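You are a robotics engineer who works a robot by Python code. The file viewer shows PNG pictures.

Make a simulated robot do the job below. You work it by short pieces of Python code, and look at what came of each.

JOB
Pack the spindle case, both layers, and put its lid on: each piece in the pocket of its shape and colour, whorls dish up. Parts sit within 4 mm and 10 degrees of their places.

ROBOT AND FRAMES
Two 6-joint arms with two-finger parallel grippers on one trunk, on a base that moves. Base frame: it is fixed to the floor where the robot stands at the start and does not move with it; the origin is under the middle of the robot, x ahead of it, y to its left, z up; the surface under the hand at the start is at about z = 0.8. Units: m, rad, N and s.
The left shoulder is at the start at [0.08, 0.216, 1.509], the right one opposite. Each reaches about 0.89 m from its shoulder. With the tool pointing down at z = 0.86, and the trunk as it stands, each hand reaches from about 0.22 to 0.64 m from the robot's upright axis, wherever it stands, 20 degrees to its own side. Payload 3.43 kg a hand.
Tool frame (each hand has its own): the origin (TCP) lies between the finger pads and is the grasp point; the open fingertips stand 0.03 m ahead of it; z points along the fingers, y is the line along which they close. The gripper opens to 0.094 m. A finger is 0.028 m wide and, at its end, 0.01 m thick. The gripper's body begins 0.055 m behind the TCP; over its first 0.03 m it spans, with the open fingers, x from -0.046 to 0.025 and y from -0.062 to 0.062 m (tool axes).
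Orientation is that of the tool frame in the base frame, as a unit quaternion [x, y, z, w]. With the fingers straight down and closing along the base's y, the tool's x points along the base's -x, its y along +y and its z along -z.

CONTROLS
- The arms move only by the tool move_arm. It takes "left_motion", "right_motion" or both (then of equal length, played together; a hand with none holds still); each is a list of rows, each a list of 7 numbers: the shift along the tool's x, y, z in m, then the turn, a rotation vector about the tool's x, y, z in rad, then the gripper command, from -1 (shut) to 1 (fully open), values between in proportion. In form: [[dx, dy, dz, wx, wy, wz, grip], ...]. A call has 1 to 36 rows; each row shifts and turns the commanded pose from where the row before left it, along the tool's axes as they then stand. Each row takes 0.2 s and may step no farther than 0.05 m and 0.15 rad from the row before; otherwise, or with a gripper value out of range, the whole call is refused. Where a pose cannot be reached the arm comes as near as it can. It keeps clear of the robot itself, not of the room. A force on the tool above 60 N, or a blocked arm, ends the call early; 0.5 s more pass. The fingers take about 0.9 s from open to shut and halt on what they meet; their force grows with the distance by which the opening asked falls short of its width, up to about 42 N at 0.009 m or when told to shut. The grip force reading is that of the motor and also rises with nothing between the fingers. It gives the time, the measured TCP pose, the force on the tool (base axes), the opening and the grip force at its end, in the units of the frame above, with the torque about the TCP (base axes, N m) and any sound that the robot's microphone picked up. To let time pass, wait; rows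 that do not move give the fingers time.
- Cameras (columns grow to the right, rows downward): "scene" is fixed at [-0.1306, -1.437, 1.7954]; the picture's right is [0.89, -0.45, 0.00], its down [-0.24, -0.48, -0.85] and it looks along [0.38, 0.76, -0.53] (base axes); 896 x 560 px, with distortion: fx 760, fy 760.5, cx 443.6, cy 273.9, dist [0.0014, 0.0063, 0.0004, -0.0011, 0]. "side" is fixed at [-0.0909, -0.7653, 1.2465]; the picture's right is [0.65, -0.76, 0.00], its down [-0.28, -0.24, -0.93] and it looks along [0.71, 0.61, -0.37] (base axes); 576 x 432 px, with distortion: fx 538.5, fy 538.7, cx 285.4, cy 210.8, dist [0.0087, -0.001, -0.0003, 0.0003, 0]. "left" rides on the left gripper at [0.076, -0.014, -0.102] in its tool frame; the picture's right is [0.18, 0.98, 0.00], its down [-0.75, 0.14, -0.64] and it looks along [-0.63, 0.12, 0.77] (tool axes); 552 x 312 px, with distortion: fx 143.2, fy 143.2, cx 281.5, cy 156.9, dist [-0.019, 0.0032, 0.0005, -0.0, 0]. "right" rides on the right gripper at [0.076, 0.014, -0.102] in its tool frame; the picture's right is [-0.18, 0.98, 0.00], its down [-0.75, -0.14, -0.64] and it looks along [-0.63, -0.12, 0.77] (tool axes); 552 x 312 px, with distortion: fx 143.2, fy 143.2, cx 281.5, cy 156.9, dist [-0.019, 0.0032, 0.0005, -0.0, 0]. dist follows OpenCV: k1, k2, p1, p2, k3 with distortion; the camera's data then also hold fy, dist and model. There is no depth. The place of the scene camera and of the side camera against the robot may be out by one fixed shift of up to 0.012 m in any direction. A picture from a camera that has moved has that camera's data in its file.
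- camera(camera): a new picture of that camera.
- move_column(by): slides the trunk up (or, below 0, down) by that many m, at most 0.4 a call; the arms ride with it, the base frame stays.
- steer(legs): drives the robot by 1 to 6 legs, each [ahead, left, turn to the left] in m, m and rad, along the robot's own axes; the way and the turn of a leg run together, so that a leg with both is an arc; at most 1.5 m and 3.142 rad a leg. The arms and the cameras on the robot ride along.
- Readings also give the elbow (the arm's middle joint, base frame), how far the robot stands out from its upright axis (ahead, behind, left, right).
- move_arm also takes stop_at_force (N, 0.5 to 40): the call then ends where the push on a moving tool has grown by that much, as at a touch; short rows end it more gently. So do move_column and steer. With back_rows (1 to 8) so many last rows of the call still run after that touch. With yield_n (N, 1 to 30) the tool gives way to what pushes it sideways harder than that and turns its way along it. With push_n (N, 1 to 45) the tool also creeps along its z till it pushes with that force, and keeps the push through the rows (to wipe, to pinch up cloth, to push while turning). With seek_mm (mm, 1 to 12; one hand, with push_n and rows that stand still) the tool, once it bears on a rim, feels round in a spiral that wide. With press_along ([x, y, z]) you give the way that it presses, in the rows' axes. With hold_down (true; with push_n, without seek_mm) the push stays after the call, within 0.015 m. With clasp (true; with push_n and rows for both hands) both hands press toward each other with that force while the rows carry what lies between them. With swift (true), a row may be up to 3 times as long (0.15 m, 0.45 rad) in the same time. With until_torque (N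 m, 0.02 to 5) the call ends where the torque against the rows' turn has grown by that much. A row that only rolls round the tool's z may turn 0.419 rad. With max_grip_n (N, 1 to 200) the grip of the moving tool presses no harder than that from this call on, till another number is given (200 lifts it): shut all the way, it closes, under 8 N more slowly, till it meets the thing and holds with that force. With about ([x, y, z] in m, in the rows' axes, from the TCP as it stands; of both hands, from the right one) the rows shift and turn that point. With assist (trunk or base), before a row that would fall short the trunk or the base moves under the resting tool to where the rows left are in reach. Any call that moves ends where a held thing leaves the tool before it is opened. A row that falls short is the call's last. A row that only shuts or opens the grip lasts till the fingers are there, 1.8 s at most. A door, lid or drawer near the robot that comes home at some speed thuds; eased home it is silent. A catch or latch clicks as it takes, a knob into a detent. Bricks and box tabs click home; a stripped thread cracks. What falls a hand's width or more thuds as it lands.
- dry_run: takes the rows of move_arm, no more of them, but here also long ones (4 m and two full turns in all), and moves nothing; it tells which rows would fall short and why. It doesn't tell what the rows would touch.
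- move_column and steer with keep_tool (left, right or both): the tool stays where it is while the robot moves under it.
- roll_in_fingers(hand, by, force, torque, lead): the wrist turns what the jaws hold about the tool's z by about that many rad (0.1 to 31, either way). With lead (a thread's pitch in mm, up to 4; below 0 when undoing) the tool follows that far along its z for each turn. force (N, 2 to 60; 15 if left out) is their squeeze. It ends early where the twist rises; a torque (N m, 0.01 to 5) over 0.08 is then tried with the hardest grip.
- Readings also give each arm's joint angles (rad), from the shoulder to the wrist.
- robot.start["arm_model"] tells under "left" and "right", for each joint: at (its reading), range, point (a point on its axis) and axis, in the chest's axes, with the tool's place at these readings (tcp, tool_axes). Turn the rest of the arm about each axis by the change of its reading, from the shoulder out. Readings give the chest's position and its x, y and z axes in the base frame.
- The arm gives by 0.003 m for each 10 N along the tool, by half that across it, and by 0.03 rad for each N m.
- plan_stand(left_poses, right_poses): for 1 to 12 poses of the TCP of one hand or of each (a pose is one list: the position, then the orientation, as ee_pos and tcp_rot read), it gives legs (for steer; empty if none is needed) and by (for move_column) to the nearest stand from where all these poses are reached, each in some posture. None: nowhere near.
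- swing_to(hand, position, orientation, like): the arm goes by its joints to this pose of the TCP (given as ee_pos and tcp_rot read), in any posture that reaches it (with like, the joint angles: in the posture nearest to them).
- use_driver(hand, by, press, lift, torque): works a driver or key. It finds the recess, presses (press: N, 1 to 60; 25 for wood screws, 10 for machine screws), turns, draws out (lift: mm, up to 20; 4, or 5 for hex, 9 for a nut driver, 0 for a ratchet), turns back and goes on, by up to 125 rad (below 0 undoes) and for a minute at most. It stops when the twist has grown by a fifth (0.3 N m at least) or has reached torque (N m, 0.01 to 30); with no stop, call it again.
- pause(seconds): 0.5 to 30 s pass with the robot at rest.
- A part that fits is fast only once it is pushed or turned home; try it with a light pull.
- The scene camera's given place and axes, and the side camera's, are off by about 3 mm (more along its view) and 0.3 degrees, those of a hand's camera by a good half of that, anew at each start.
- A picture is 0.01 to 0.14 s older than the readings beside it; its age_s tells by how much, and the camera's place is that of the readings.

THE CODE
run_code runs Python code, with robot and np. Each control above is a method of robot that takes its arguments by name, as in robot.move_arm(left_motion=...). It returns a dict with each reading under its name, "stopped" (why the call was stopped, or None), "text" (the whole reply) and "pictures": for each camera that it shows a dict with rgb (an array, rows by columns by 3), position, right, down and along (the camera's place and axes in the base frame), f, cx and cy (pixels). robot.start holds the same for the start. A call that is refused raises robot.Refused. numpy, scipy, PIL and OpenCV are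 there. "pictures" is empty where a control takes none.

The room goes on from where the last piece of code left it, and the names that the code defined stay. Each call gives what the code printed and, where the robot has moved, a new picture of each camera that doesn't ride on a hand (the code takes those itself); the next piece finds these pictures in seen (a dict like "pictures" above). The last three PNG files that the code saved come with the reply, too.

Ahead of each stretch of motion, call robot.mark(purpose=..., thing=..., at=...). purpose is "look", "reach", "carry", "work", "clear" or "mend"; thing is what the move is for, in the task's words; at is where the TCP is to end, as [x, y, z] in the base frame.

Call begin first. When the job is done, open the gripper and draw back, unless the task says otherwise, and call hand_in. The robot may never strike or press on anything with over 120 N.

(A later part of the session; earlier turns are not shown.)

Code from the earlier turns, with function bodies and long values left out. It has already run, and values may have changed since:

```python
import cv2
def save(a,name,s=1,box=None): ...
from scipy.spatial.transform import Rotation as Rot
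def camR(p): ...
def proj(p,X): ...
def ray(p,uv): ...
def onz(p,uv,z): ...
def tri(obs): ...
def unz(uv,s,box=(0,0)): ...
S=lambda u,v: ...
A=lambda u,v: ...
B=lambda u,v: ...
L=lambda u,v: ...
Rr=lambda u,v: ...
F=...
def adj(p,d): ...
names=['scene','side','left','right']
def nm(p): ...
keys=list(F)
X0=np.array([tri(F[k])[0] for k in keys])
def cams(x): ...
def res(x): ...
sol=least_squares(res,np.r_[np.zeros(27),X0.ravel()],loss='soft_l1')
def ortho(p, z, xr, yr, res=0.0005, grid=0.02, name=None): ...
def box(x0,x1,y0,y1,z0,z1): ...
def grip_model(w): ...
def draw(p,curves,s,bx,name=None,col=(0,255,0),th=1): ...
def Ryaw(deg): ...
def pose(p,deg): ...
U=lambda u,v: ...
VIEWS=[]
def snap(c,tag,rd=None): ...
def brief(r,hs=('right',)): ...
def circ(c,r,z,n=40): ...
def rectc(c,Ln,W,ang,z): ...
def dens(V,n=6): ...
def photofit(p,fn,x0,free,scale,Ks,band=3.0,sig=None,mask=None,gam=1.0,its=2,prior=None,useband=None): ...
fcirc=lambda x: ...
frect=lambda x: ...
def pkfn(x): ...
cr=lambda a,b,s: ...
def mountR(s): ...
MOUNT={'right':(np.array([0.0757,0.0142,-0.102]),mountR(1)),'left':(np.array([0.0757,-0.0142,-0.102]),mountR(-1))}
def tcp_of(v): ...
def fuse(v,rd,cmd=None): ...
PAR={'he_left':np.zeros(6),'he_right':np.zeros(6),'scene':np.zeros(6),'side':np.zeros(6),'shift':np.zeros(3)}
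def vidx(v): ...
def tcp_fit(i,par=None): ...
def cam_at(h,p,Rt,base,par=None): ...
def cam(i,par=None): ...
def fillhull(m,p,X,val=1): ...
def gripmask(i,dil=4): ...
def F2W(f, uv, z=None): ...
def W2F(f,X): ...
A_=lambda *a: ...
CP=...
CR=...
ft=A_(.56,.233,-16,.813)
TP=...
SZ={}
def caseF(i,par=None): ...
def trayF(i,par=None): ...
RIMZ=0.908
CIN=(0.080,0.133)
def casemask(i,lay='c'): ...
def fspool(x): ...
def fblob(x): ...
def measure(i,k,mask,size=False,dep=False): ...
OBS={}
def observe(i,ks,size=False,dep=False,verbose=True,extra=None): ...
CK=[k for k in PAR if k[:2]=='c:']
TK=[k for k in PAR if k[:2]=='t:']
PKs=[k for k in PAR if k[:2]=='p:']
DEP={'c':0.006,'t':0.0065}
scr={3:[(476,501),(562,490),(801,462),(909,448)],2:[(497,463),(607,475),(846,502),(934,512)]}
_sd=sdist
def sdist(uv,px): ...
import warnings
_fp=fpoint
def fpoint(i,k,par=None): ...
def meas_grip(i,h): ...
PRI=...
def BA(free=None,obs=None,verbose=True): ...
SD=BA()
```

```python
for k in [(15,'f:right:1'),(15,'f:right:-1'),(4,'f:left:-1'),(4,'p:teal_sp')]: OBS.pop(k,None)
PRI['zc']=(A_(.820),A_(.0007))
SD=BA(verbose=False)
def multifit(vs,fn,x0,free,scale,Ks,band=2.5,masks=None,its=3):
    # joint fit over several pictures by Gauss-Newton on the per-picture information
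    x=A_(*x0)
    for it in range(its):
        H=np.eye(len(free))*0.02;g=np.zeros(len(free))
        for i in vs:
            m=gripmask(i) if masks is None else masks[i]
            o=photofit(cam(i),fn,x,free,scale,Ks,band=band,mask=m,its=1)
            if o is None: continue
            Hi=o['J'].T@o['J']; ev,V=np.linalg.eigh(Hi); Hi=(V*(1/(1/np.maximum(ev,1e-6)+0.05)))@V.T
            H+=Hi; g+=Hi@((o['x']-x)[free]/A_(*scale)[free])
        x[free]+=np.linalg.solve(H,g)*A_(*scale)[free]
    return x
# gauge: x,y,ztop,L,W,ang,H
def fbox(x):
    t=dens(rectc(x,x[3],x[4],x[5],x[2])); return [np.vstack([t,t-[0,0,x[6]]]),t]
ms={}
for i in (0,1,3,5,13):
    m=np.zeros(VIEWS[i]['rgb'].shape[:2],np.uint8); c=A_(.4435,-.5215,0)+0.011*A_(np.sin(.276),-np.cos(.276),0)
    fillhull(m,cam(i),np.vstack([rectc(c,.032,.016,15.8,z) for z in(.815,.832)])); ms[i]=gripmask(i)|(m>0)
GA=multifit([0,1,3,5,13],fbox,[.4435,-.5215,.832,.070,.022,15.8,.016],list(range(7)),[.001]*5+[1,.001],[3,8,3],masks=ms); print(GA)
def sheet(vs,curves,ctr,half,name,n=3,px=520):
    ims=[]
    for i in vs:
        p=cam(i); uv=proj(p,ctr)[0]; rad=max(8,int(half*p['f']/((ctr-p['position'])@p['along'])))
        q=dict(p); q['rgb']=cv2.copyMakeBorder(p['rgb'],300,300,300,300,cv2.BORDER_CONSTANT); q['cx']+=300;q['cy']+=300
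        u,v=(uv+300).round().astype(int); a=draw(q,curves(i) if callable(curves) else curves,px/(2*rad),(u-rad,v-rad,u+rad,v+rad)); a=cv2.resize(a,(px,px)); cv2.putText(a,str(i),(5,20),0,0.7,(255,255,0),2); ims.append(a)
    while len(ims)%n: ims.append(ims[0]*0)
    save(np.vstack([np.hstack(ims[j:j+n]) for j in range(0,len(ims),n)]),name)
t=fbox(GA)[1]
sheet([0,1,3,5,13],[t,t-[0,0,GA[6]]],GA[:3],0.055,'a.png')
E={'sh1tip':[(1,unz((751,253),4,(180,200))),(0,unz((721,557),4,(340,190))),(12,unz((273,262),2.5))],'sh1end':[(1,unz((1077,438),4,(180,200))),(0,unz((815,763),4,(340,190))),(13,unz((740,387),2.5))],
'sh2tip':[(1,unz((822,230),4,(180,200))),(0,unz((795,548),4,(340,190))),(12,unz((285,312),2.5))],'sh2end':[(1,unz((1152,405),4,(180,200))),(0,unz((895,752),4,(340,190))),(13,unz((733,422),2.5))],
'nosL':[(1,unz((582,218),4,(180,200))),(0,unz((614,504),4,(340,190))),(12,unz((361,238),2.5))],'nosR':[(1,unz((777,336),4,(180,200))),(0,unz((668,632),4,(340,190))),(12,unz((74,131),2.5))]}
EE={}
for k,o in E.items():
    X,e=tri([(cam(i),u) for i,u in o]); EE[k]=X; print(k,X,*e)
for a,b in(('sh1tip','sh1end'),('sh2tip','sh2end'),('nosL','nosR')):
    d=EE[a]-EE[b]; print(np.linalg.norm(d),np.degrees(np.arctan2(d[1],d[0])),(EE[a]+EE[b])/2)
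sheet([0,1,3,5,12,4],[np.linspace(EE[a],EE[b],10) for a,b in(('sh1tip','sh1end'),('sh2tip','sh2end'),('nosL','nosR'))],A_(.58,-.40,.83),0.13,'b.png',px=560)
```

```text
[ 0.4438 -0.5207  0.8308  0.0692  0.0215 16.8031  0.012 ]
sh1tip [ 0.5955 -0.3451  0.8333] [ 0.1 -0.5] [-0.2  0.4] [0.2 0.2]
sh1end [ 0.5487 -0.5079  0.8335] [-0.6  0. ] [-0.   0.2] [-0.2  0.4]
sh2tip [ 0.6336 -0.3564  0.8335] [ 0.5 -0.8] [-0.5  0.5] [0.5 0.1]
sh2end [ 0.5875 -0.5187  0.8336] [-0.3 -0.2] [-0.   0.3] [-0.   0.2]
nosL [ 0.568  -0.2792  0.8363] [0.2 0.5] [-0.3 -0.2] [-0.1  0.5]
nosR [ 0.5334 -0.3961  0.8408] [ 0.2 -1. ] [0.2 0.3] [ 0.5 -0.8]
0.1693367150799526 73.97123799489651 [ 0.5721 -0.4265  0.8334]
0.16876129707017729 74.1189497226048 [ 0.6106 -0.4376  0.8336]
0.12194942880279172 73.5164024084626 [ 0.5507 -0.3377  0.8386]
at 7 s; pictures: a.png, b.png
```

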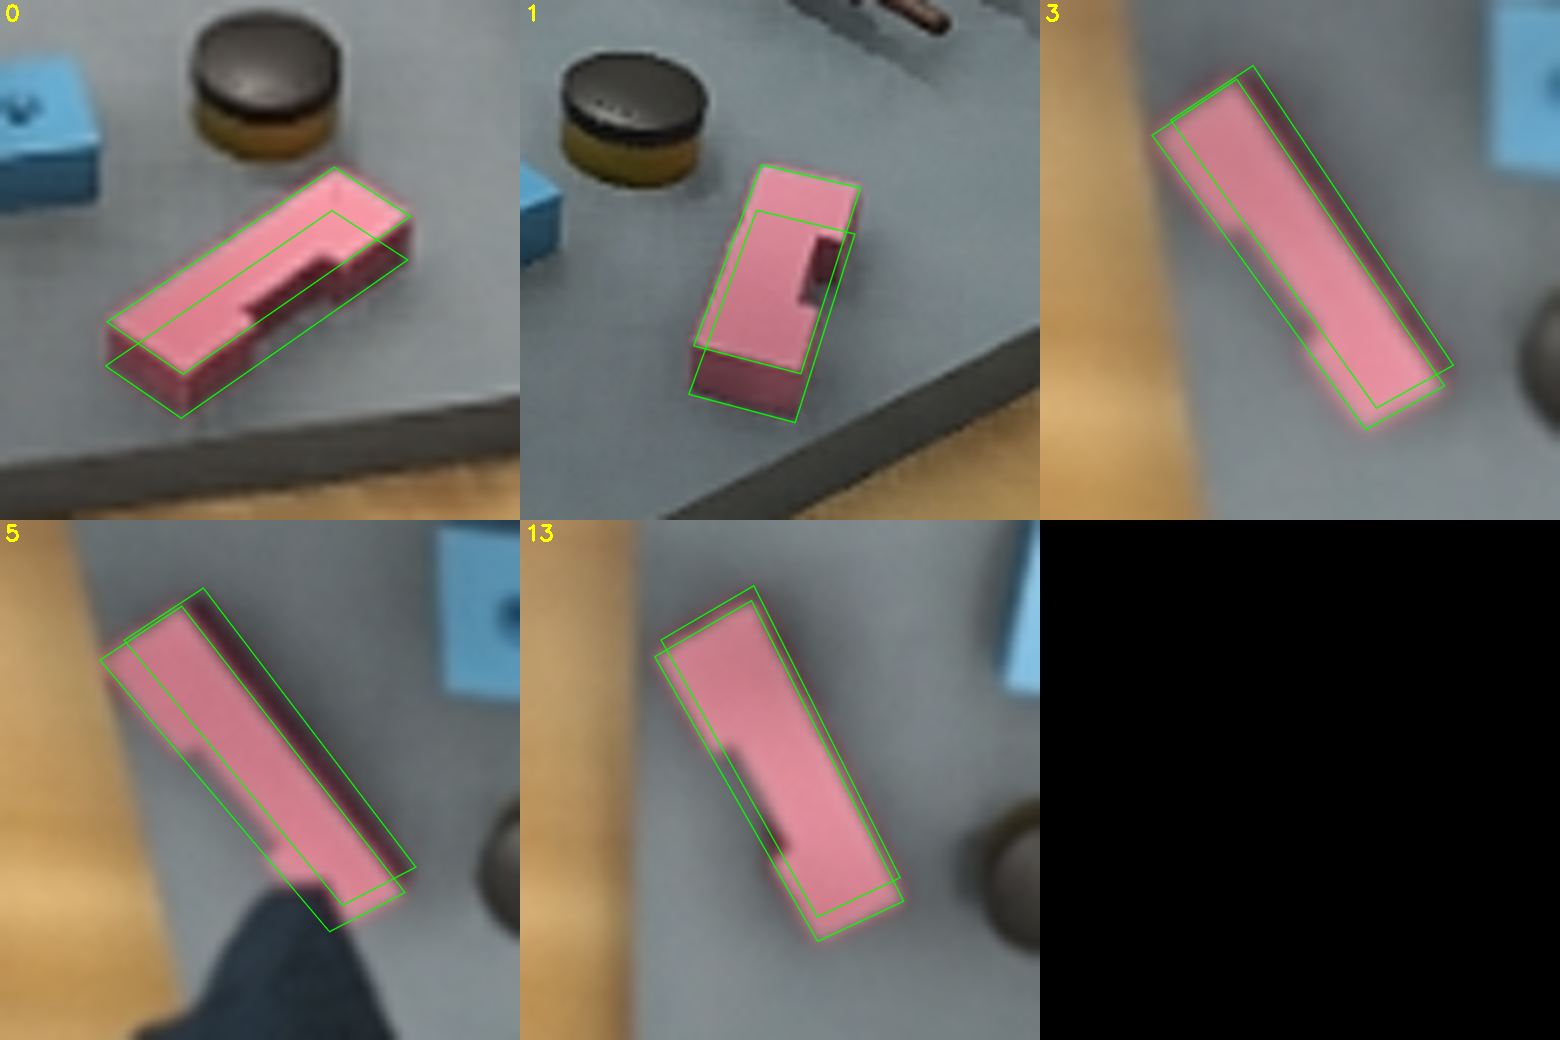

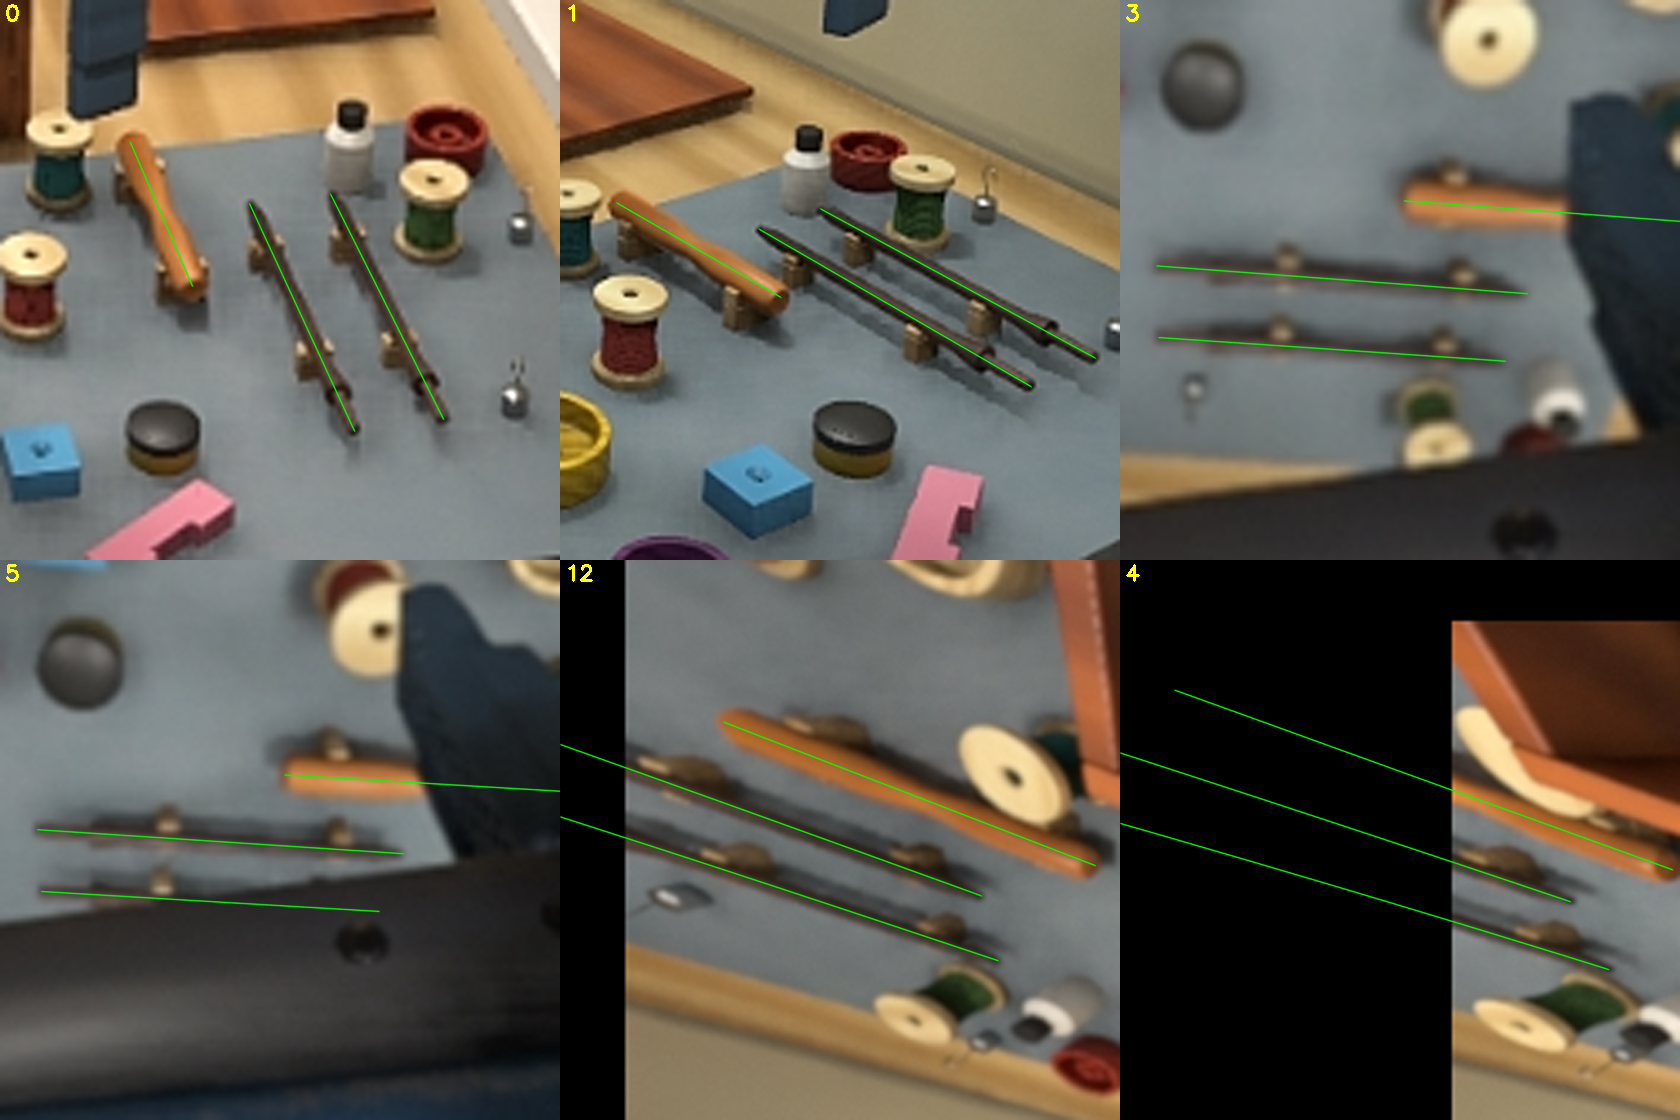

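```python
from scipy.interpolate import BSpline
CMD={'right':[tcp_fit(13)[0].copy(),tcp_fit(13)[1].copy()],'left':[tcp_fit(12)[0].copy(),tcp_fit(12)[1].copy()]}
GRIP={'right':1.0,'left':1.0}; LOG=[]
gw=lambda w:float(np.clip(2*w/0.094-1,-1,1))
def yaw_of(Rm): return np.degrees(np.arctan2(-Rm[1,0],-Rm[0,0]))
def curve(pts,rad):
    pts=[A_(*p) for p in pts]; out=[pts[0]]
    for j in range(1,len(pts)-1):
        a,b,c=pts[j-1:j+2]; l1=np.linalg.norm(b-a); l2=np.linalg.norm(c-b); rj=rad[j-1] if hasattr(rad,'__len__') else rad
        r1=min(rj,l1*(0.5 if j>1 else 0.75)); r2=min(rj,l2*(0.5 if j<len(pts)-2 else 0.75))
        p=b+(a-b)/max(l1,1e-9)*r1; q=b+(c-b)/max(l2,1e-9)*r2
        out+=[(1-t)**2*p+2*t*(1-t)*b+t*t*q for t in np.linspace(0,1,15)]
    out.append(pts[-1]); out=np.array(out); s=np.r_[0,np.cumsum(np.linalg.norm(np.diff(out,axis=0),axis=1))]; return out,s
def plan(h,wps,yaw=None,grip=None,rad=0.04,v=0.043,turn=(0,1),gspan=(0,0.6),n=None,Rend=None):
    p0,R0_=CMD[h]; c,s=curve([p0]+list(wps),rad); Ls=s[-1]
    R1=Rend if Rend is not None else (R0_ if yaw is None else Ryaw(yaw))
    rv=Rot.from_matrix(R1@R0_.T).as_rotvec(); g0=GRIP[h]; g1=g0 if grip is None else grip
    def prof(N):
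        t=(np.arange(N)+.5); k=min(3.,N/2); w=np.minimum(1,np.minimum(t,N-t)/k); return np.r_[0,np.cumsum(w)]/w.sum()
    for N in ([n] if n else range(2,37)):
        u=prof(N); Ps=np.stack([np.interp(u*Ls,s,c[:,j]) for j in range(3)],1) if Ls>1e-7 else np.tile(p0,(N+1,1))
        a=np.clip((u-turn[0])/(turn[1]-turn[0]),0,1); a=0.6*a+0.4*a*a*(3-2*a)
        if np.diff(u).max()*Ls<=v and np.diff(a).max()*np.linalg.norm(rv)<=0.145: break
    Rs=[Rot.from_rotvec(rv*x).as_matrix()@R0_ for x in a]; b=np.clip((u-gspan[0])/(gspan[1]-gspan[0]),0,1)
    rows=[[*(Rs[j].T@(Ps[j+1]-Ps[j])),*Rot.from_matrix(Rs[j].T@Rs[j+1]).as_rotvec(),g0+(g1-g0)*b[j+1]] for j in range(N)]
    return dict(h=h,rows=[[float(x) for x in r_] for r_ in rows],p=Ps[-1],R=Rs[-1],g=g1,Ps=Ps,Rs=Rs)
def dry(*pl):
    r=robot.dry_run(**{q['h']+'_motion':q['rows'] for q in pl}); print(r['text']); return r
def run(*pl,hold=0,**kw):
    global RD
    N=max(len(q['rows']) for q in pl)+hold
    r=robot.move_arm(**{q['h']+'_motion':q['rows']+[[0.]*6+[q['g']]]*(N-len(q['rows'])) for q in pl},**kw); RD=r
    for q in pl:
        h=q['h']; m=A_(*r[h+'_ee_pos']); Rm=Rot.from_quat(r[h+'_tcp_rot']).as_matrix(); e=m-q['p']; er=Rot.from_matrix(Rm@q['R'].T).as_rotvec()
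        LOG.append((h,q['p'],e,er,r['stopped']))
        CMD[h]=[q['p'].copy(),q['R']]; GRIP[h]=q['g']
        if r['stopped'] or np.linalg.norm(e)>0.004: CMD[h][0]=m
        if np.linalg.norm(er)>0.02: CMD[h][1]=Rm
        print('t=%.1f %s stop=%s p=%s err mm %s rot mrad %s F=%s w=%.4f g=%.1f chestz=%.4f'%(r['time_s'],h,r['stopped'],m,(e*1000).round(1),(er*1000).round(0),r[h+'_contact_force'],r[h+'_width'],r[h+'_grip_force'],r['chest position'][2]))
    for k in r:
        if 'sound' in k or 'hear' in k: print(k,r[k])
    return r
def griprow(h,g): return dict(h=h,rows=[[0.]*6+[g]],p=CMD[h][0],R=CMD[h][1],g=g)
CASE='case2'; TRAY='tray0'
def look(c,tag):
    v=snap(c,tag,RD); v['case']=CASE; v['tray']=TRAY
    if c in('left','right'): fuse(v,RD); v['cmd']=CMD[c][0].copy()
    return len(VIEWS)-1
a=np.radians(16.8); g=A_(GA[0]+.022*np.cos(a),GA[1]+.022*np.sin(a),0.8548)
pr=plan('right',[g+[0,0,0.05],g],yaw=16.8,grip=gw(0.031),turn=(0,.65),gspan=(0,.35),n=10)
pl_=plan('left',[[0.56,0.228,0.96]],yaw=-16,grip=gw(0.05),n=10)
print(np.abs(np.array(pl_['rows'])).max(0)); dry(pr,pl_)
robot.mark(purpose='reach',thing='pink gauge',at=g.tolist())
r=run(pr,pl_); print(r['text']); print(list(r['pictures']))
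i=look('right','gauge_pre'); j=look('left','park'); look('side','gauge_pre')
t=fbox(GA)[1]
draw(cam(i),[t]+[tcp_fit(i)[0]+q@tcp_fit(i)[1].T for q in grip_model(VIEWS[i]['w'])],6,(190,20,390,200),'a.png'); save(VIEWS[j]['rgb'],'b.png',2.5)
```

```text
[0.0056 0.0426 0.0002 0.0006 0.0001 0.0472 0.9629]
every row is in reach
t=9.3 right stop=None p=[ 0.4659 -0.5182  0.8521] err mm [ 1.  -3.8 -2.7] rot mrad [ 9. -3. -2.] F=[0.2, 0.3, -0.3] w=0.0307 g=0.0 chestz=1.4211
t=9.3 left stop=None p=[0.559  0.2253 0.9622] err mm [-1.  -2.7  2.2] rot mrad [-0.  0.  0.] F=[-0.6, 0.1, 0.5] w=0.0501 g=0.1 chestz=1.4211
time_s: 9.3
left_ee_pos: [0.559, 0.2253, 0.9622]
left_tcp_rot: [0.139, 0.99, 0.0, 0.0]
left_contact_force: [-0.6, 0.1, 0.5]
left_torque: [-0.01, -0.01, -0.01]
left_width: 0.0501
left_grip_force: 0.1
left_joint angles: [0.22, 0.419, 0.0, 1.461, 0.002, -1.88, -0.499]
left_elbow: [0.2505, 0.1564, 1.1049]
right_ee_pos: [0.4659, -0.5182, 0.8521]
right_tcp_rot: [-0.145, 0.989, 0.004, 0.002]
right_contact_force: [0.2, 0.3, -0.3]
right_torque: [-0.03, -0.03, 0.0]
right_width: 0.0307
right_grip_force: 0.0
right_joint angles: [0.485, 0.234, 0.0, 1.395, 0.007, -1.63, -0.775]
right_elbow: [0.1802, -0.3682, 1.0753]
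left joints allow a turn about the tool's z of: [2.443, -3.491]
right joints allow a turn about the tool's z of: [3.665, -2.094]
trunk travel left (down, up): [-0.753, 0.087]
robot x, y, heading: [-0.0036, -0.101, 0.002]
stands out: [0.612, 0.336, 0.377, 0.473]
chest position: [-0.0033, -0.0982, 1.4211]
chest axes: [[1.0, 0.0004, -0.0002], [-0.0004, 1.0, -0.0001], [0.0002, 0.0001, 1.0]]
[]
at 9 s; pictures: scene, side, a.png, b.png
```

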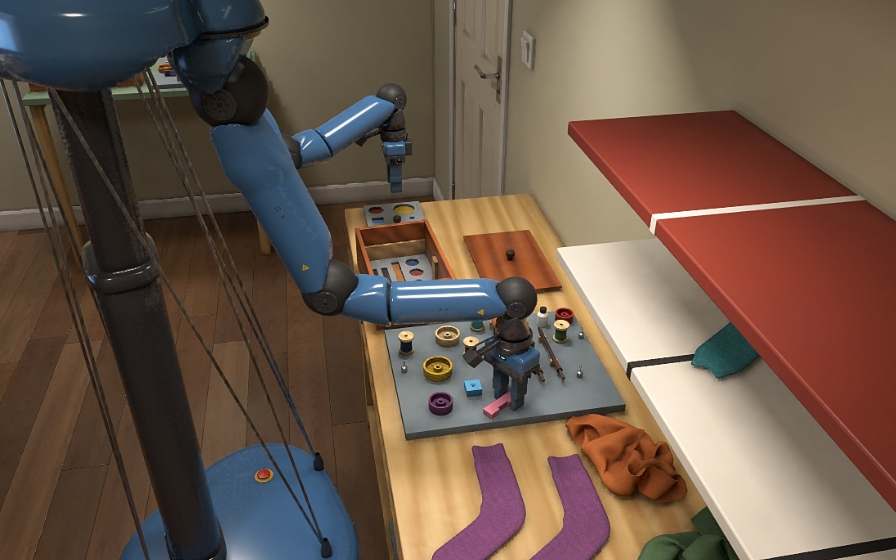

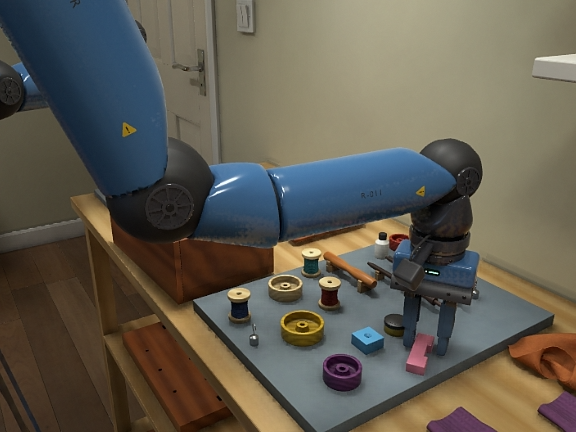

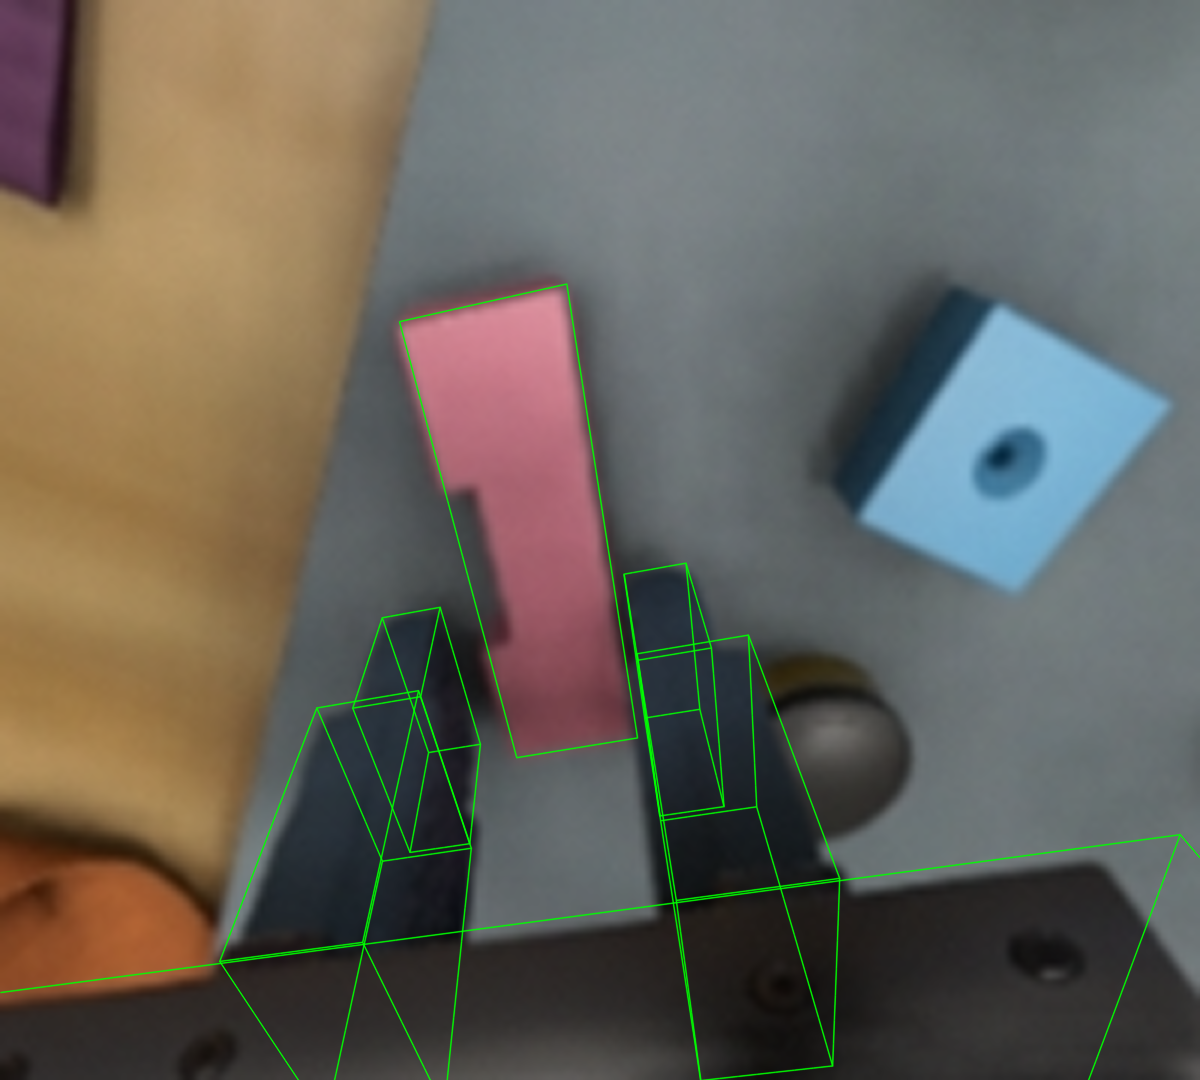

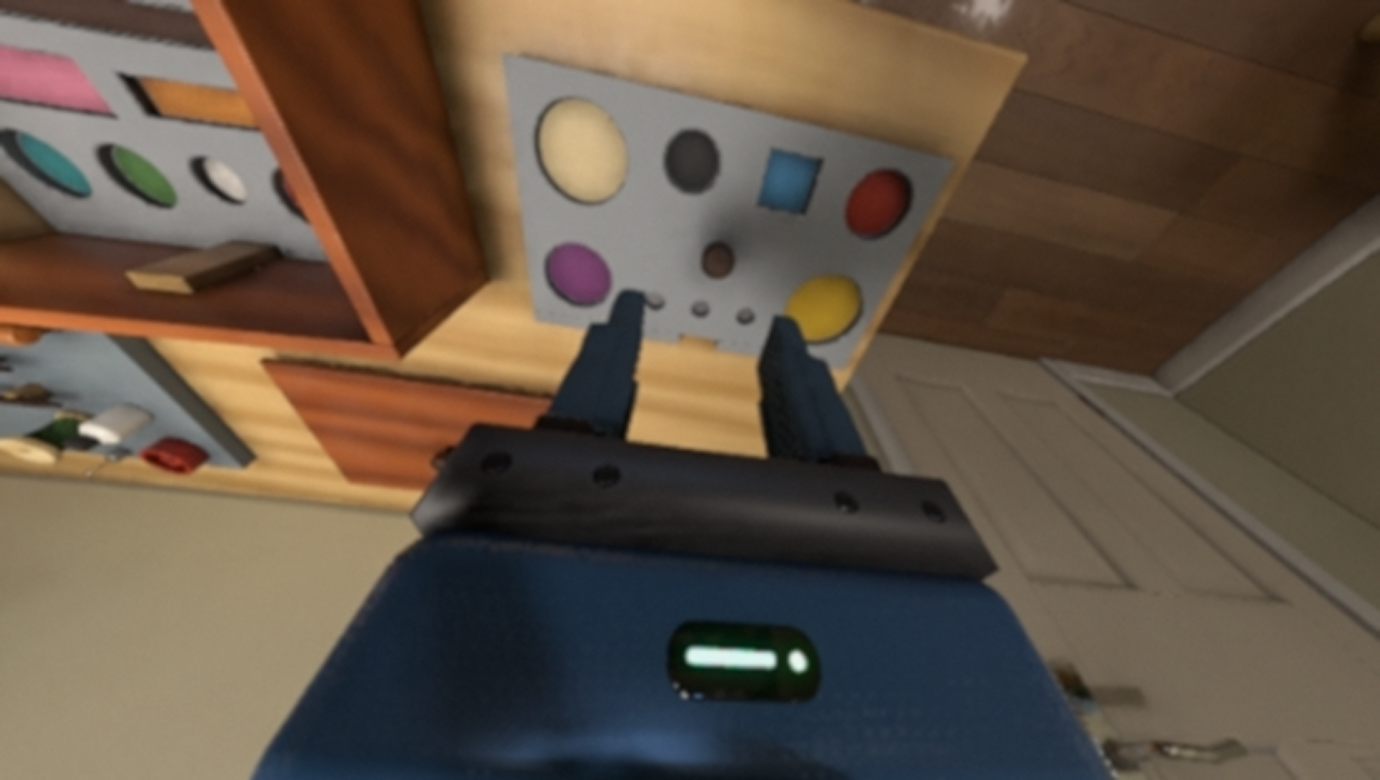

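```python
AM=robot.start['arm_model']
def fk(h,rd):
    m=AM[h]; q=A_(*rd[h+'_joint angles'])-m['at']; Rm=np.eye(3); t=np.zeros(3)
    for j in range(7):
        ax=A_(*m['axis'][j]); 
        if np.linalg.norm(ax)<.5: continue
        Rj=Rot.from_rotvec(ax/np.linalg.norm(ax)*q[j]).as_matrix(); pj=A_(*m['point'][j]); t=t+Rm@(pj-Rj@pj); Rm=Rm@Rj
    Cx=np.array(rd['chest axes']).T
    return A_(*rd['chest position'])+Cx@(Rm@m['tcp']+t),Rot.from_matrix(Cx@Rm@np.array(m['tool_axes']).T).as_matrix()
for h,yw in(('right',16.8),('left',-16)):
    p_,R_=fk(h,RD); print(h,p_,Rot.from_matrix(R_@Ryaw(yw).T).as_rotvec()*1000)
for i_,yw in((i,16.8),(j,-16)): print(tcp_of(VIEWS[i_])[0],Rot.from_matrix(tcp_of(VIEWS[i_])[1]@Ryaw(yw).T).as_rotvec()*1000)
def fuse(v,rd,cmd=None):
    h=v['cam']; p1,R1=tcp_of(v); R2=Rot.from_quat(rd[h+'_tcp_rot']); R3=fk(h,rd)[1]
    v['T']=(np.average([p1,A_(*rd[h+'_ee_pos'])],0,[1,1.3]),Rot.concatenate([Rot.from_matrix(R1),R2,Rot.from_matrix(R3)]).mean([1,1.5,2]).as_matrix()); v['w']=rd[h+'_width']
fuse(VIEWS[i],RD);fuse(VIEWS[j],RD); IG,JP=i,j
observe(JP,CK+TK,size=True)
m=np.zeros(VIEWS[IG]['rgb'].shape[:2],np.uint8); c=A_(.4435,-.5215,0)+0.011*A_(np.sin(.276),-np.cos(.276),0)
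fillhull(m,cam(IG),np.vstack([rectc(c,.032,.016,15.8,z) for z in(.815,.832)]))
o=photofit(cam(IG),fbox,GA,[0,1,3,4,5],[.001]*5+[1,.001],[8,8,8],mask=gripmask(IG,2)|(m>0)); print(o['x'],o['rms'])
t_,R_=tcp_fit(IG); print('in tool',R_.T@(o['x'][:3]-t_),t_)
```

```text
right [ 0.4656 -0.5171  0.854 ] [ 6.3582 -2.5039 -2.501 ]
left [0.5594 0.2254 0.9616] [-2.0412 -0.3224  0.0449]
[ 0.4651 -0.5158  0.8537] [ 6.9403 -0.74   -2.9178]
[0.5599 0.2245 0.961 ] [-1.9258 -0.4671 -0.1535]
17 c:white d [1.3 1.7] size [12.4  6. ] rms 0.034 fr 1.00
17 c:green d [1.1 1.1] size [16.5  6. ] rms 0.018 fr 1.00
17 c:teal d [0.9 1.5] size [16.5  6. ] rms 0.022 fr 0.76
17 c:orange- d [1.1 1.6] size [17.2  6. ] rms 0.026 fr 0.60
17 c:pink+ d [ 0.3 -0. ] size [23.9  6. ] rms 0.027 fr 0.61
17 t:yellow d [-0.2  2.2] size [29.3  6.5] rms 0.016 fr 0.67
17 t:redw d [0.2 1.7] size [20.5  6.5] rms 0.017 fr 1.00
17 t:purple d [0.9 2. ] size [23.5  6.5] rms 0.012 fr 0.80
17 t:beige d [0.7 1.7] size [26.3  6.5] rms 0.021 fr 1.00
17 t:tin d [0.9 1.6] size [16.6  6.5] rms 0.014 fr 1.00
17 t:h1 d [-0.3  2.2] size [6.8 6.5] rms 0.008 fr 0.91
17 t:h2 d [0.  2.1] size [6.7 6.5] rms 0.007 fr 1.00
17 t:block d [-0.2  2.3] size [31.3  6.5] rms 0.020 fr 1.00
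[ 0.444  -0.5213  0.8308  0.0687  0.0212 16.7501  0.012 ] 0.028000785273828183
in tool [0.0219 0.0021 0.0219] [ 0.4655 -0.5172  0.8528]
at 9 s; pictures: none, as the robot has not moved
```

```python
CMD['right']=[t_.copy(),R_.copy()]; CMD['left']=[tcp_fit(JP)[0].copy(),tcp_fit(JP)[1].copy()]
g=t_+R_@A_(0,0.0021,0)+[0,0,0.0013]
robot.mark(purpose='reach',thing='pink gauge',at=g.tolist())
pr=plan('right',[g],yaw=16.8,n=2); pr['rows'].append([0.]*6+[-1.]); pr['g']=-1.
r=run(pr,max_grip_n=15)
IG2=look('right','gauge_grip'); look('side','gauge_grip')
print(tcp_fit(IG2)[0],Rot.from_matrix(tcp_fit(IG2)[1]@Ryaw(16.8).T).as_rotvec()*1000)
fillhull(m,cam(IG2),np.vstack([rectc(c,.032,.016,15.8,z) for z in(.815,.832)]))
o=photofit(cam(IG2),fbox,GA,[0,1,3,4,5],[.001]*5+[1,.001],[8,8,8],mask=gripmask(IG2,2)|(m>0)); print(o['x'],o['rms'])
t_,R_=tcp_fit(IG2); print('in tool',R_.T@(o['x'][:3]-t_),t_)
draw(cam(IG2),[fbox(o['x'])[1]],6,(190,20,390,200),'a.png');
```

```text
t=11.2 right stop=None p=[ 0.4655 -0.5148  0.8546] err mm [0.6 0.4 0.5] rot mrad [-3.  6.  4.] F=[-0.2, -0.1, 0.3] w=0.0216 g=12.4 chestz=1.4211
[ 0.4655 -0.5144  0.8553] [-1.452   5.0879  5.263 ]
[ 0.4443 -0.5208  0.8308  0.0688  0.0212 17.2645  0.012 ] 0.025320203457173705
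in tool [0.022  0.0001 0.0246] [ 0.4655 -0.5144  0.8553]
at 11 s; pictures: scene, side, a.png
```

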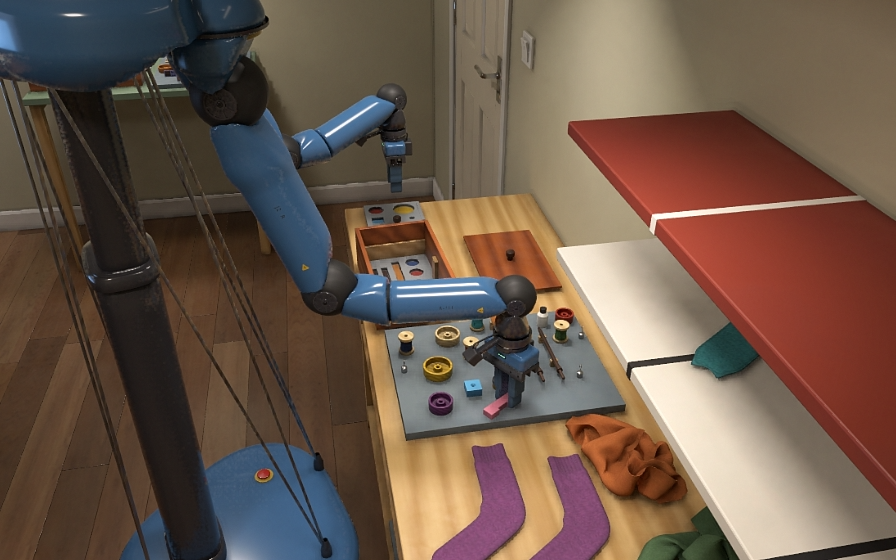

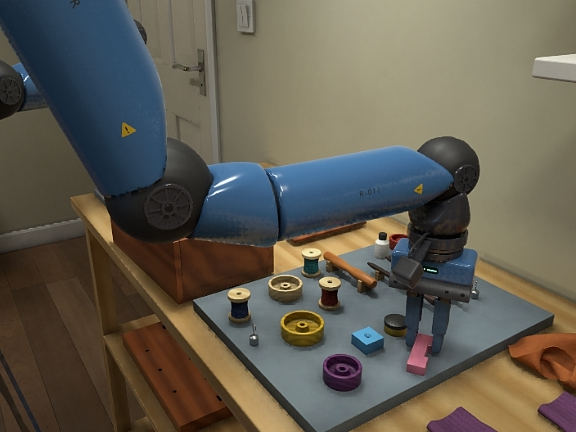

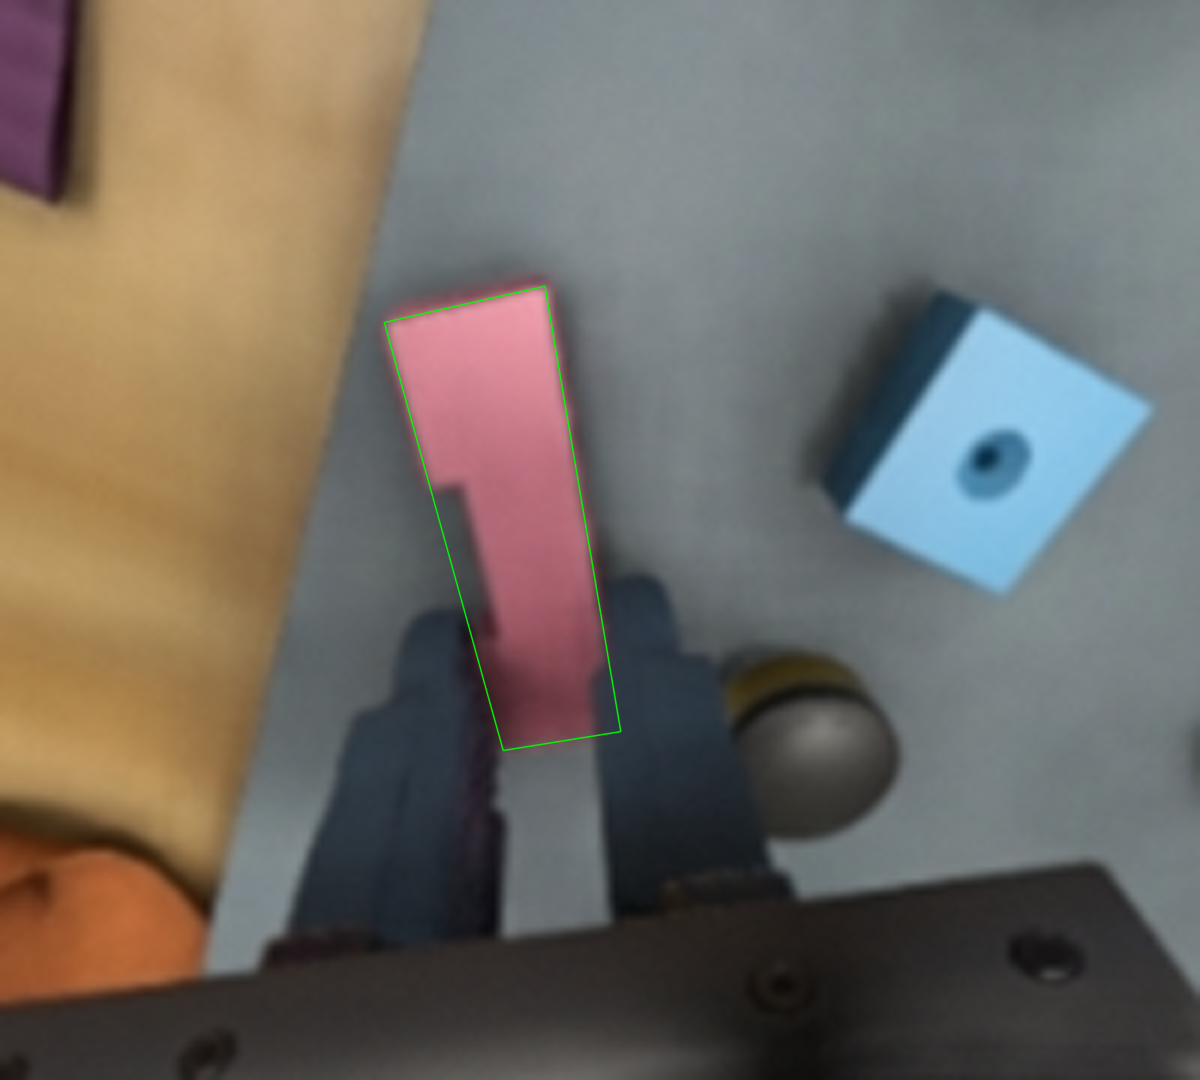

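```python
def notchmask(i,x):
    m=np.zeros(VIEWS[i]['rgb'].shape[:2],np.uint8); a=np.radians(x[5]); c=A_(*x[:2],0)+0.011*A_(np.sin(a),-np.cos(a),0)
    fillhull(m,cam(i),np.vstack([rectc(c,.030,.014,x[5],z) for z in(x[2]-x[6],x[2])])); return m>0
GA2=GA.copy(); GA2[2]=.829
PAR['p:ga']=A_(*rectc(GA2,GA2[3],0,GA2[5],GA2[2])[0]); PAR['p:gb']=A_(*rectc(GA2,GA2[3],0,GA2[5],GA2[2])[1])
for i in (0,1,3,5,13,IG,18):
    o=photofit(cam(i),fbox,GA2,[0,1,3,4,5]+[6]*(i in(0,1)),[.001]*5+[1,.001],[8,8,8],mask=gripmask(i,2)|notchmask(i,GA2),its=3); x=o['x']; print(i,x,round(o['rms'],3))
    if i==18: continue
    e=proj(cam(i),rectc(x,x[3],0,x[5],x[2])[:2]); 
    if i!=5: OBS[(i,'p:ga')]=(e[0],0.3,None)
    OBS[(i,'p:gb')]=(e[1],0.3,None)
BL=A_(.4209,-.4573,.8338,.030,.030,-17,.018)
for i in (0,1,3,5,13,IG,IG2):
    o=photofit(cam(i),fbox,BL,[0,1,3,4,5]+[6]*(i in(0,1,IG,IG2)),[.001]*5+[1,.001],[8,8,3],mask=gripmask(i,2),its=3); x=o['x']; print('block',i,x,round(o['rms'],3))
    OBS[(i,'p:block')]=(proj(cam(i),x[:3])[0],0.2,None)
for i in (IG,IG2): observe(i,['p:purple','p:yellow','p:beige','p:red_sp'])
SD=BA()
for k in ('he_right','he_left','zc','zt','case2','p:ga','p:gb','p:block','p:purple','p:yellow','p:red_sp','v%d'%IG,'v%d'%IG2): print(k,PAR[k],SD[k]*1000)
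print(np.linalg.norm(PAR['p:ga']-PAR['p:gb']))
```

```text
0 [ 0.4452 -0.5191  0.829   0.0696  0.0214 16.6321  0.0127] 0.033
1 [ 0.4466 -0.5194  0.829   0.0699  0.0217 16.7733  0.0122] 0.028
3 [ 0.4442 -0.5213  0.829   0.0694  0.0215 16.4412  0.012 ] 0.023
5 [ 0.4445 -0.5214  0.829   0.07    0.0212 16.7357  0.012 ] 0.023
13 [ 0.444  -0.5206  0.829   0.0698  0.0215 16.8197  0.012 ] 0.023
16 [ 0.4449 -0.5211  0.829   0.0698  0.0215 16.835   0.012 ] 0.029
18 [ 0.4465 -0.5192  0.829   0.0698  0.0212 16.39    0.012 ] 0.046
block 0 [  0.4216  -0.4566   0.8338   0.0293   0.03   -17.5521   0.0157] 0.026
block 1 [  0.422   -0.4565   0.8338   0.0296   0.0293 -17.1039   0.0157] 0.024
block 3 [  0.4215  -0.4569   0.8338   0.0299   0.0295 -16.7858   0.018 ] 0.021
block 5 [  0.4217  -0.457    0.8338   0.0299   0.0294 -16.3983   0.018 ] 0.018
block 13 [  0.4214  -0.4569   0.8338   0.0297   0.0297 -17.2118   0.018 ] 0.02
block 16 [  0.4218  -0.4578   0.8338   0.0292   0.0295 -16.8681   0.0205] 0.02
block 19 [  0.4222  -0.4563   0.8338   0.0293   0.0296 -17.0071   0.0274] 0.022
16 p:yellow d [ 0.5 -2. ] size [3.2] rms 0.032 fr 1.00
16 p:beige d [-0.2 -1.4] size [2.9] rms 0.045 fr 1.00
16 p:red_sp d [-0.5 -1.9] size [16.   2.8] rms 0.061 fr 1.00
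19 p:yellow d [0.7 0.2] size [3.3] rms 0.030 fr 1.00
19 p:beige d [0.5 1.1] size [3.] rms 0.037 fr 1.00
19 p:red_sp d [0.4 0.3] size [16.   2.8] rms 0.069 fr 1.00
view 2 left n 36 rms px 0.22 [('c:blue', 0.1, -0.6)]
view 4 left n 16 rms px 0.14 []
view 12 left n 20 rms px 0.21 [('c:pink+', -0.1, -0.8)]
view 3 right n 28 rms px 0.37 []
view 0 scene n 24 rms px 0.20 []
view 1 side n 30 rms px 0.31 []
view 5 right n 8 rms px 0.15 []
view 13 right n 11 rms px 0.11 []
view 6 side n 2 rms px 0.39 []
view 17 left n 13 rms px 0.21 [('c:pink+', 0.8, 0.1)]
view 16 right n 6 rms px 0.07 []
view 19 right n 4 rms px 0.05 []
he_right [-0.0022  0.0003  0.     -0.0022 -0.002   0.0021] [0.2647 0.1438 0.2824 0.9129 1.569  0.9876]
he_left [-0.0005 -0.0001  0.0015 -0.001  -0.0015  0.0003] [0.278  0.1605 0.2837 1.0278 1.6726 1.2472]
zc [0.8194] [0.4563]
zt [0.8131] [0.6535]
case2 [  0.4558  -0.0548 -12.6832] [  0.4492   0.4529 104.7383]
p:ga [ 0.4772 -0.5108  0.8308] [0.5514 0.3616 0.7007]
p:gb [ 0.411  -0.5307  0.8305] [0.3696 0.3292 0.6098]
p:block [ 0.4217 -0.457   0.8338] [0.3268 0.2953 0.52  ]
p:purple [ 0.346  -0.4704  0.8338] [0.3434 0.3077 0.5603]
p:yellow [ 0.3862 -0.3771  0.8333] [0.3136 0.361  0.4958]
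p:red_sp [ 0.4685 -0.361   0.8573] [0.5077 0.6839 0.6257]
v16 [-0.0002  0.0005  0.0005  0.0002  0.0002 -0.0006] [0.2757 0.2877 0.3228 0.9239 0.9723 0.8193]
v19 [-0.0003 -0.0005 -0.0003 -0.0001 -0.0001  0.0001] [0.2807 0.3206 0.3478 0.9323 0.974  0.8636]
0.06920617344932435
at 11 s; pictures: none, as the robot has not moved
```

```python
MAT=0.818
ONMAT={'blue_sp':(.3595,-.2857,.016,.857),'red_sp':(.4685,-.361,.016,.857),'teal_sp':(.528,-.280,.016,.857),'green_sp':(.6643,-.3953,.016,.857),'beige':(.4514,-.2908,.0255,.838),'yellow':(.3862,-.3771,.0285,.838),'purple':(.346,-.4704,.0225,.838),'redw':(.7123,-.3391,.0195,.838),
'tin':(.4763,-.4674,.016,.834),'block':(.4217,-.457,.021,.834),'bottle':(.6595,-.3329,.012,.860),'hook1':(.3288,-.3435,.006,.845),'hook2':(.631,-.5125,.006,.845),'hook3':(.7084,-.4085,.006,.845)}
INCASE={}
def sdbox(X,f,b):
    uv=W2F(f,X); q=np.c_[uv,X[:,2]]; lo=A_(b[0],b[2],b[4]); hi=A_(b[1],b[3],b[5]); d=np.maximum(lo-q,q-hi)
    return np.linalg.norm(np.maximum(d,0),axis=1)+np.minimum(d.max(1),0)
def sdcyl(X,c):
    d=np.c_[np.hypot(X[:,0]-c[0],X[:,1]-c[1])-c[2],X[:,2]-c[3]]; return np.linalg.norm(np.maximum(d,0),axis=1)+np.minimum(d.max(1),0)
def gridbox(x0,x1,y0,y1,z0,z1,s=0.006):
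    g=[np.linspace(a,b,max(2,int(abs(b-a)/s)+2)) for a,b in((x0,x1),(y0,y1),(z0,z1))]; X=np.stack(np.meshgrid(*g,indexing='ij'),-1)
    m=np.ones(X.shape[:3],bool); m[1:-1,1:-1,1:-1]=False; return X[m]
def hand_pts(h,w):
    o=[gridbox(-.046,.025,-.05,.05,-.11,-.055,.008),gridbox(.06,.10,-.02+MOUNT[h][0][1],.02+MOUNT[h][0][1],-.13,-.085,.015),gridbox(-.04,.04,-.04,.04,-.245,-.11,.02)]
    for s in(1,-1): o+=[gridbox(-.014,.014,s*w/2,s*(w/2+.01),0,.03,.004),gridbox(-.015,.015,s*w/2,s*(w/2+.015),-.055,.003)]
    return np.vstack(o)
def clear(pl,held=None,w=None,skip=(),show=0.012):
    f=np.r_[PAR[CASE],PAR['zc']]; a,b=CIN
    B={'farwall':(a,a+.008,-b,b,.8,RIMZ),'nearwall':(-a-.008,-a,-b,b,.8,RIMZ),'leftwall':(-a-.008,a+.008,b,b+.008,.8,RIMZ),'rightwall':(-a-.008,a+.008,-b-.008,-b,.8,RIMZ),'ledgeL':(-a,a,b-.007,b,.8,.866),'ledgeR':(-a,a,-b,-b+.007,.8,.866),'rib':(a-.008,a,-.014,.014,.8,.88),'insert':(-a,a,-b,b,.8,f[3] if TRAY=='tray0' else PAR['zt2'][0])}
    res={}; h=pl['h']; gs=[GRIP[h]]+[r_[6] for r_ in pl['rows']]
    for j in range(len(pl['Ps'])-1):
        ww=w if w is not None else (max(gs[j],gs[j+1])+1)*.047
        hp=hand_pts(h,ww)
        for t in (0.33,0.66,1):
            p=pl['Ps'][j]*(1-t)+pl['Ps'][j+1]*t; Rm=pl['Rs'][j+1] if t>.5 else pl['Rs'][j]
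            for nm_,Q in (('hand',hp),('held',held)):
                if Q is None: continue
                X=p+Q@Rm.T; D={k:sdbox(X,f,bb).min() for k,bb in B.items()}
                D['shelf']=sdbox(X,A_(.4945,-.585,-16,0),(0,.4,-.9,0,1.158,1.185)).min()
                for k,c in list(ONMAT.items())+list(INCASE.items()):
                    if k not in skip: D[k]=sdcyl(X,c).min()
                for k,d in D.items():
                    if d<res.get((nm_,k),(9,))[0]: res[(nm_,k)]=(d,j)
    print('rows',len(pl['rows']),'clearance mm:',{'%s-%s'%k:(round(float(d)*1000,1),j) for k,(d,j) in res.items() if d<show})
def caseW(u,v,z): return F2W(np.r_[PAR[CASE],0],(u,v),z)
def blend(h,i,kp=0.4,kr=0.25):
    t,Rm=tcp_fit(i); CMD[h][0]=CMD[h][0]+kp*(t-CMD[h][0]); CMD[h][1]=Rot.from_rotvec(kr*Rot.from_matrix(Rm@CMD[h][1].T).as_rotvec()).as_matrix()@CMD[h][1]
blend('right',IG2,kr=0.5)
cy=PAR[CASE][2]+90
tg=caseW(-.0006,-.0675+.022,0.863); p0=CMD['right'][0]
pc=plan('right',[p0+[0,0.0,0.06],[0.485,-0.33,0.964],tg*[1,1,0]+[0.003,0.004,0.966],tg],yaw=cy,rad=[0.04,0.08,0.035],turn=(0.08,0.7))
held=gridbox(-.013,.057,-.011,.011,.0246,.0366,.004); clear(pc,held,w=.022,show=0.025); dry(pc)
```

```text
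rows 17 clearance mm: {'hand-insert': (13.6, 16), 'hand-tin': (7.8, 0), 'held-rightwall': (19.2, 12), 'held-ledgeR': (23.5, 16), 'held-insert': (7.0, 16), 'held-tin': (17.3, 1)}
every row is in reach
at 11 s; pictures: scene, side
```

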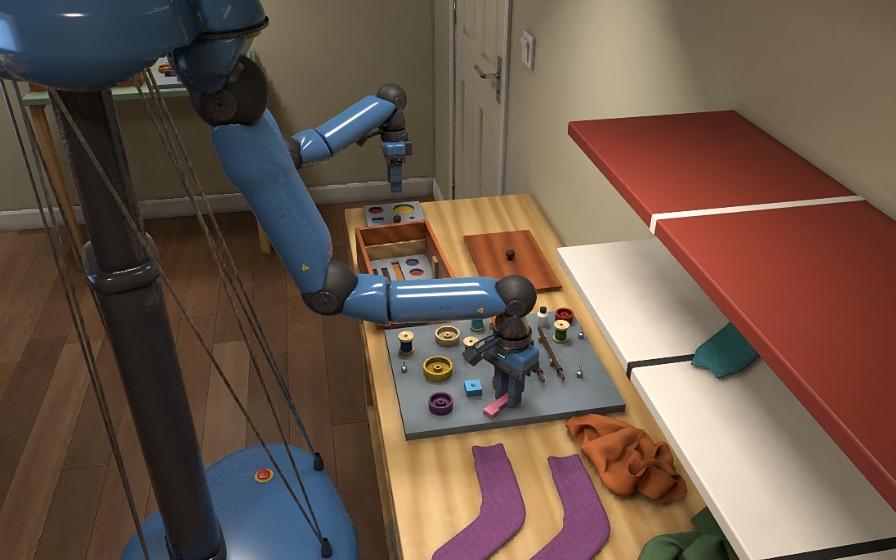

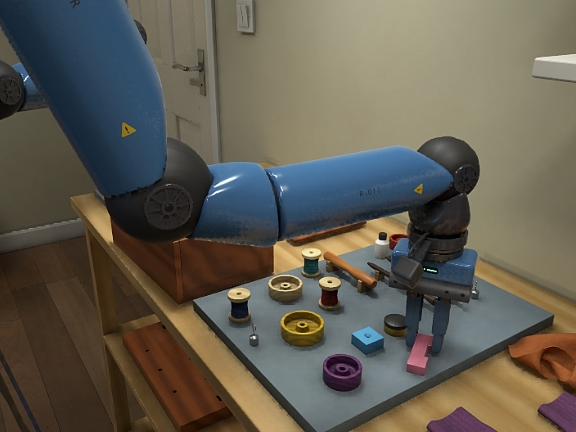

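```python
robot.mark(purpose='carry',thing='pink gauge',at=(tg-[0,0,.013]).tolist())
r=run(pc)
IH=look('right','gauge_hover')
def heldmask(i,pts,dil=3):
    m=np.zeros(VIEWS[i]['rgb'].shape[:2],np.uint8); t,Rm=tcp_fit(i); fillhull(m,cam(i),t+pts@Rm.T); return cv2.dilate(m,np.ones((2*dil+1,2*dil+1),np.uint8))>0
def pocket_curves(i):
    f=caseF(i); o=[circ(fpoint(i,'c:'+k),SZ['c:'+k],f[3]) for k in CP]
    for k in CR:
        a,b=fpoint(i,'c:%s+'%k),fpoint(i,'c:%s-'%k); o.append(dens(rectc((a+b)/2,np.linalg.norm(a-b),SZ['c:%s+'%k],f[2]+90,f[3])))
    return o
observe(IH,CK,size=True,extra=heldmask(IH,held))
draw(cam(IH),pocket_curves(IH),3,(60,0,500,210),'a.png');
```

```text
t=15.1 right stop=None p=[ 0.4431 -0.1012  0.863 ] err mm [-2.1 -2.1  0. ] rot mrad [0. 3. 0.] F=[-0.9, -0.4, 0.3] w=0.0216 g=12.5 chestz=1.4211
21 c:teal d [-1.2  0.3] size [16.6  6. ] rms 0.028 fr 1.00
21 c:shA- d [-0.1  1.4] size [14.4  6. ] rms 0.023 fr 0.60
21 c:shB- d [0.1 1.4] size [13.9  6. ] rms 0.015 fr 0.60
at 15 s; pictures: scene, side, a.png
```

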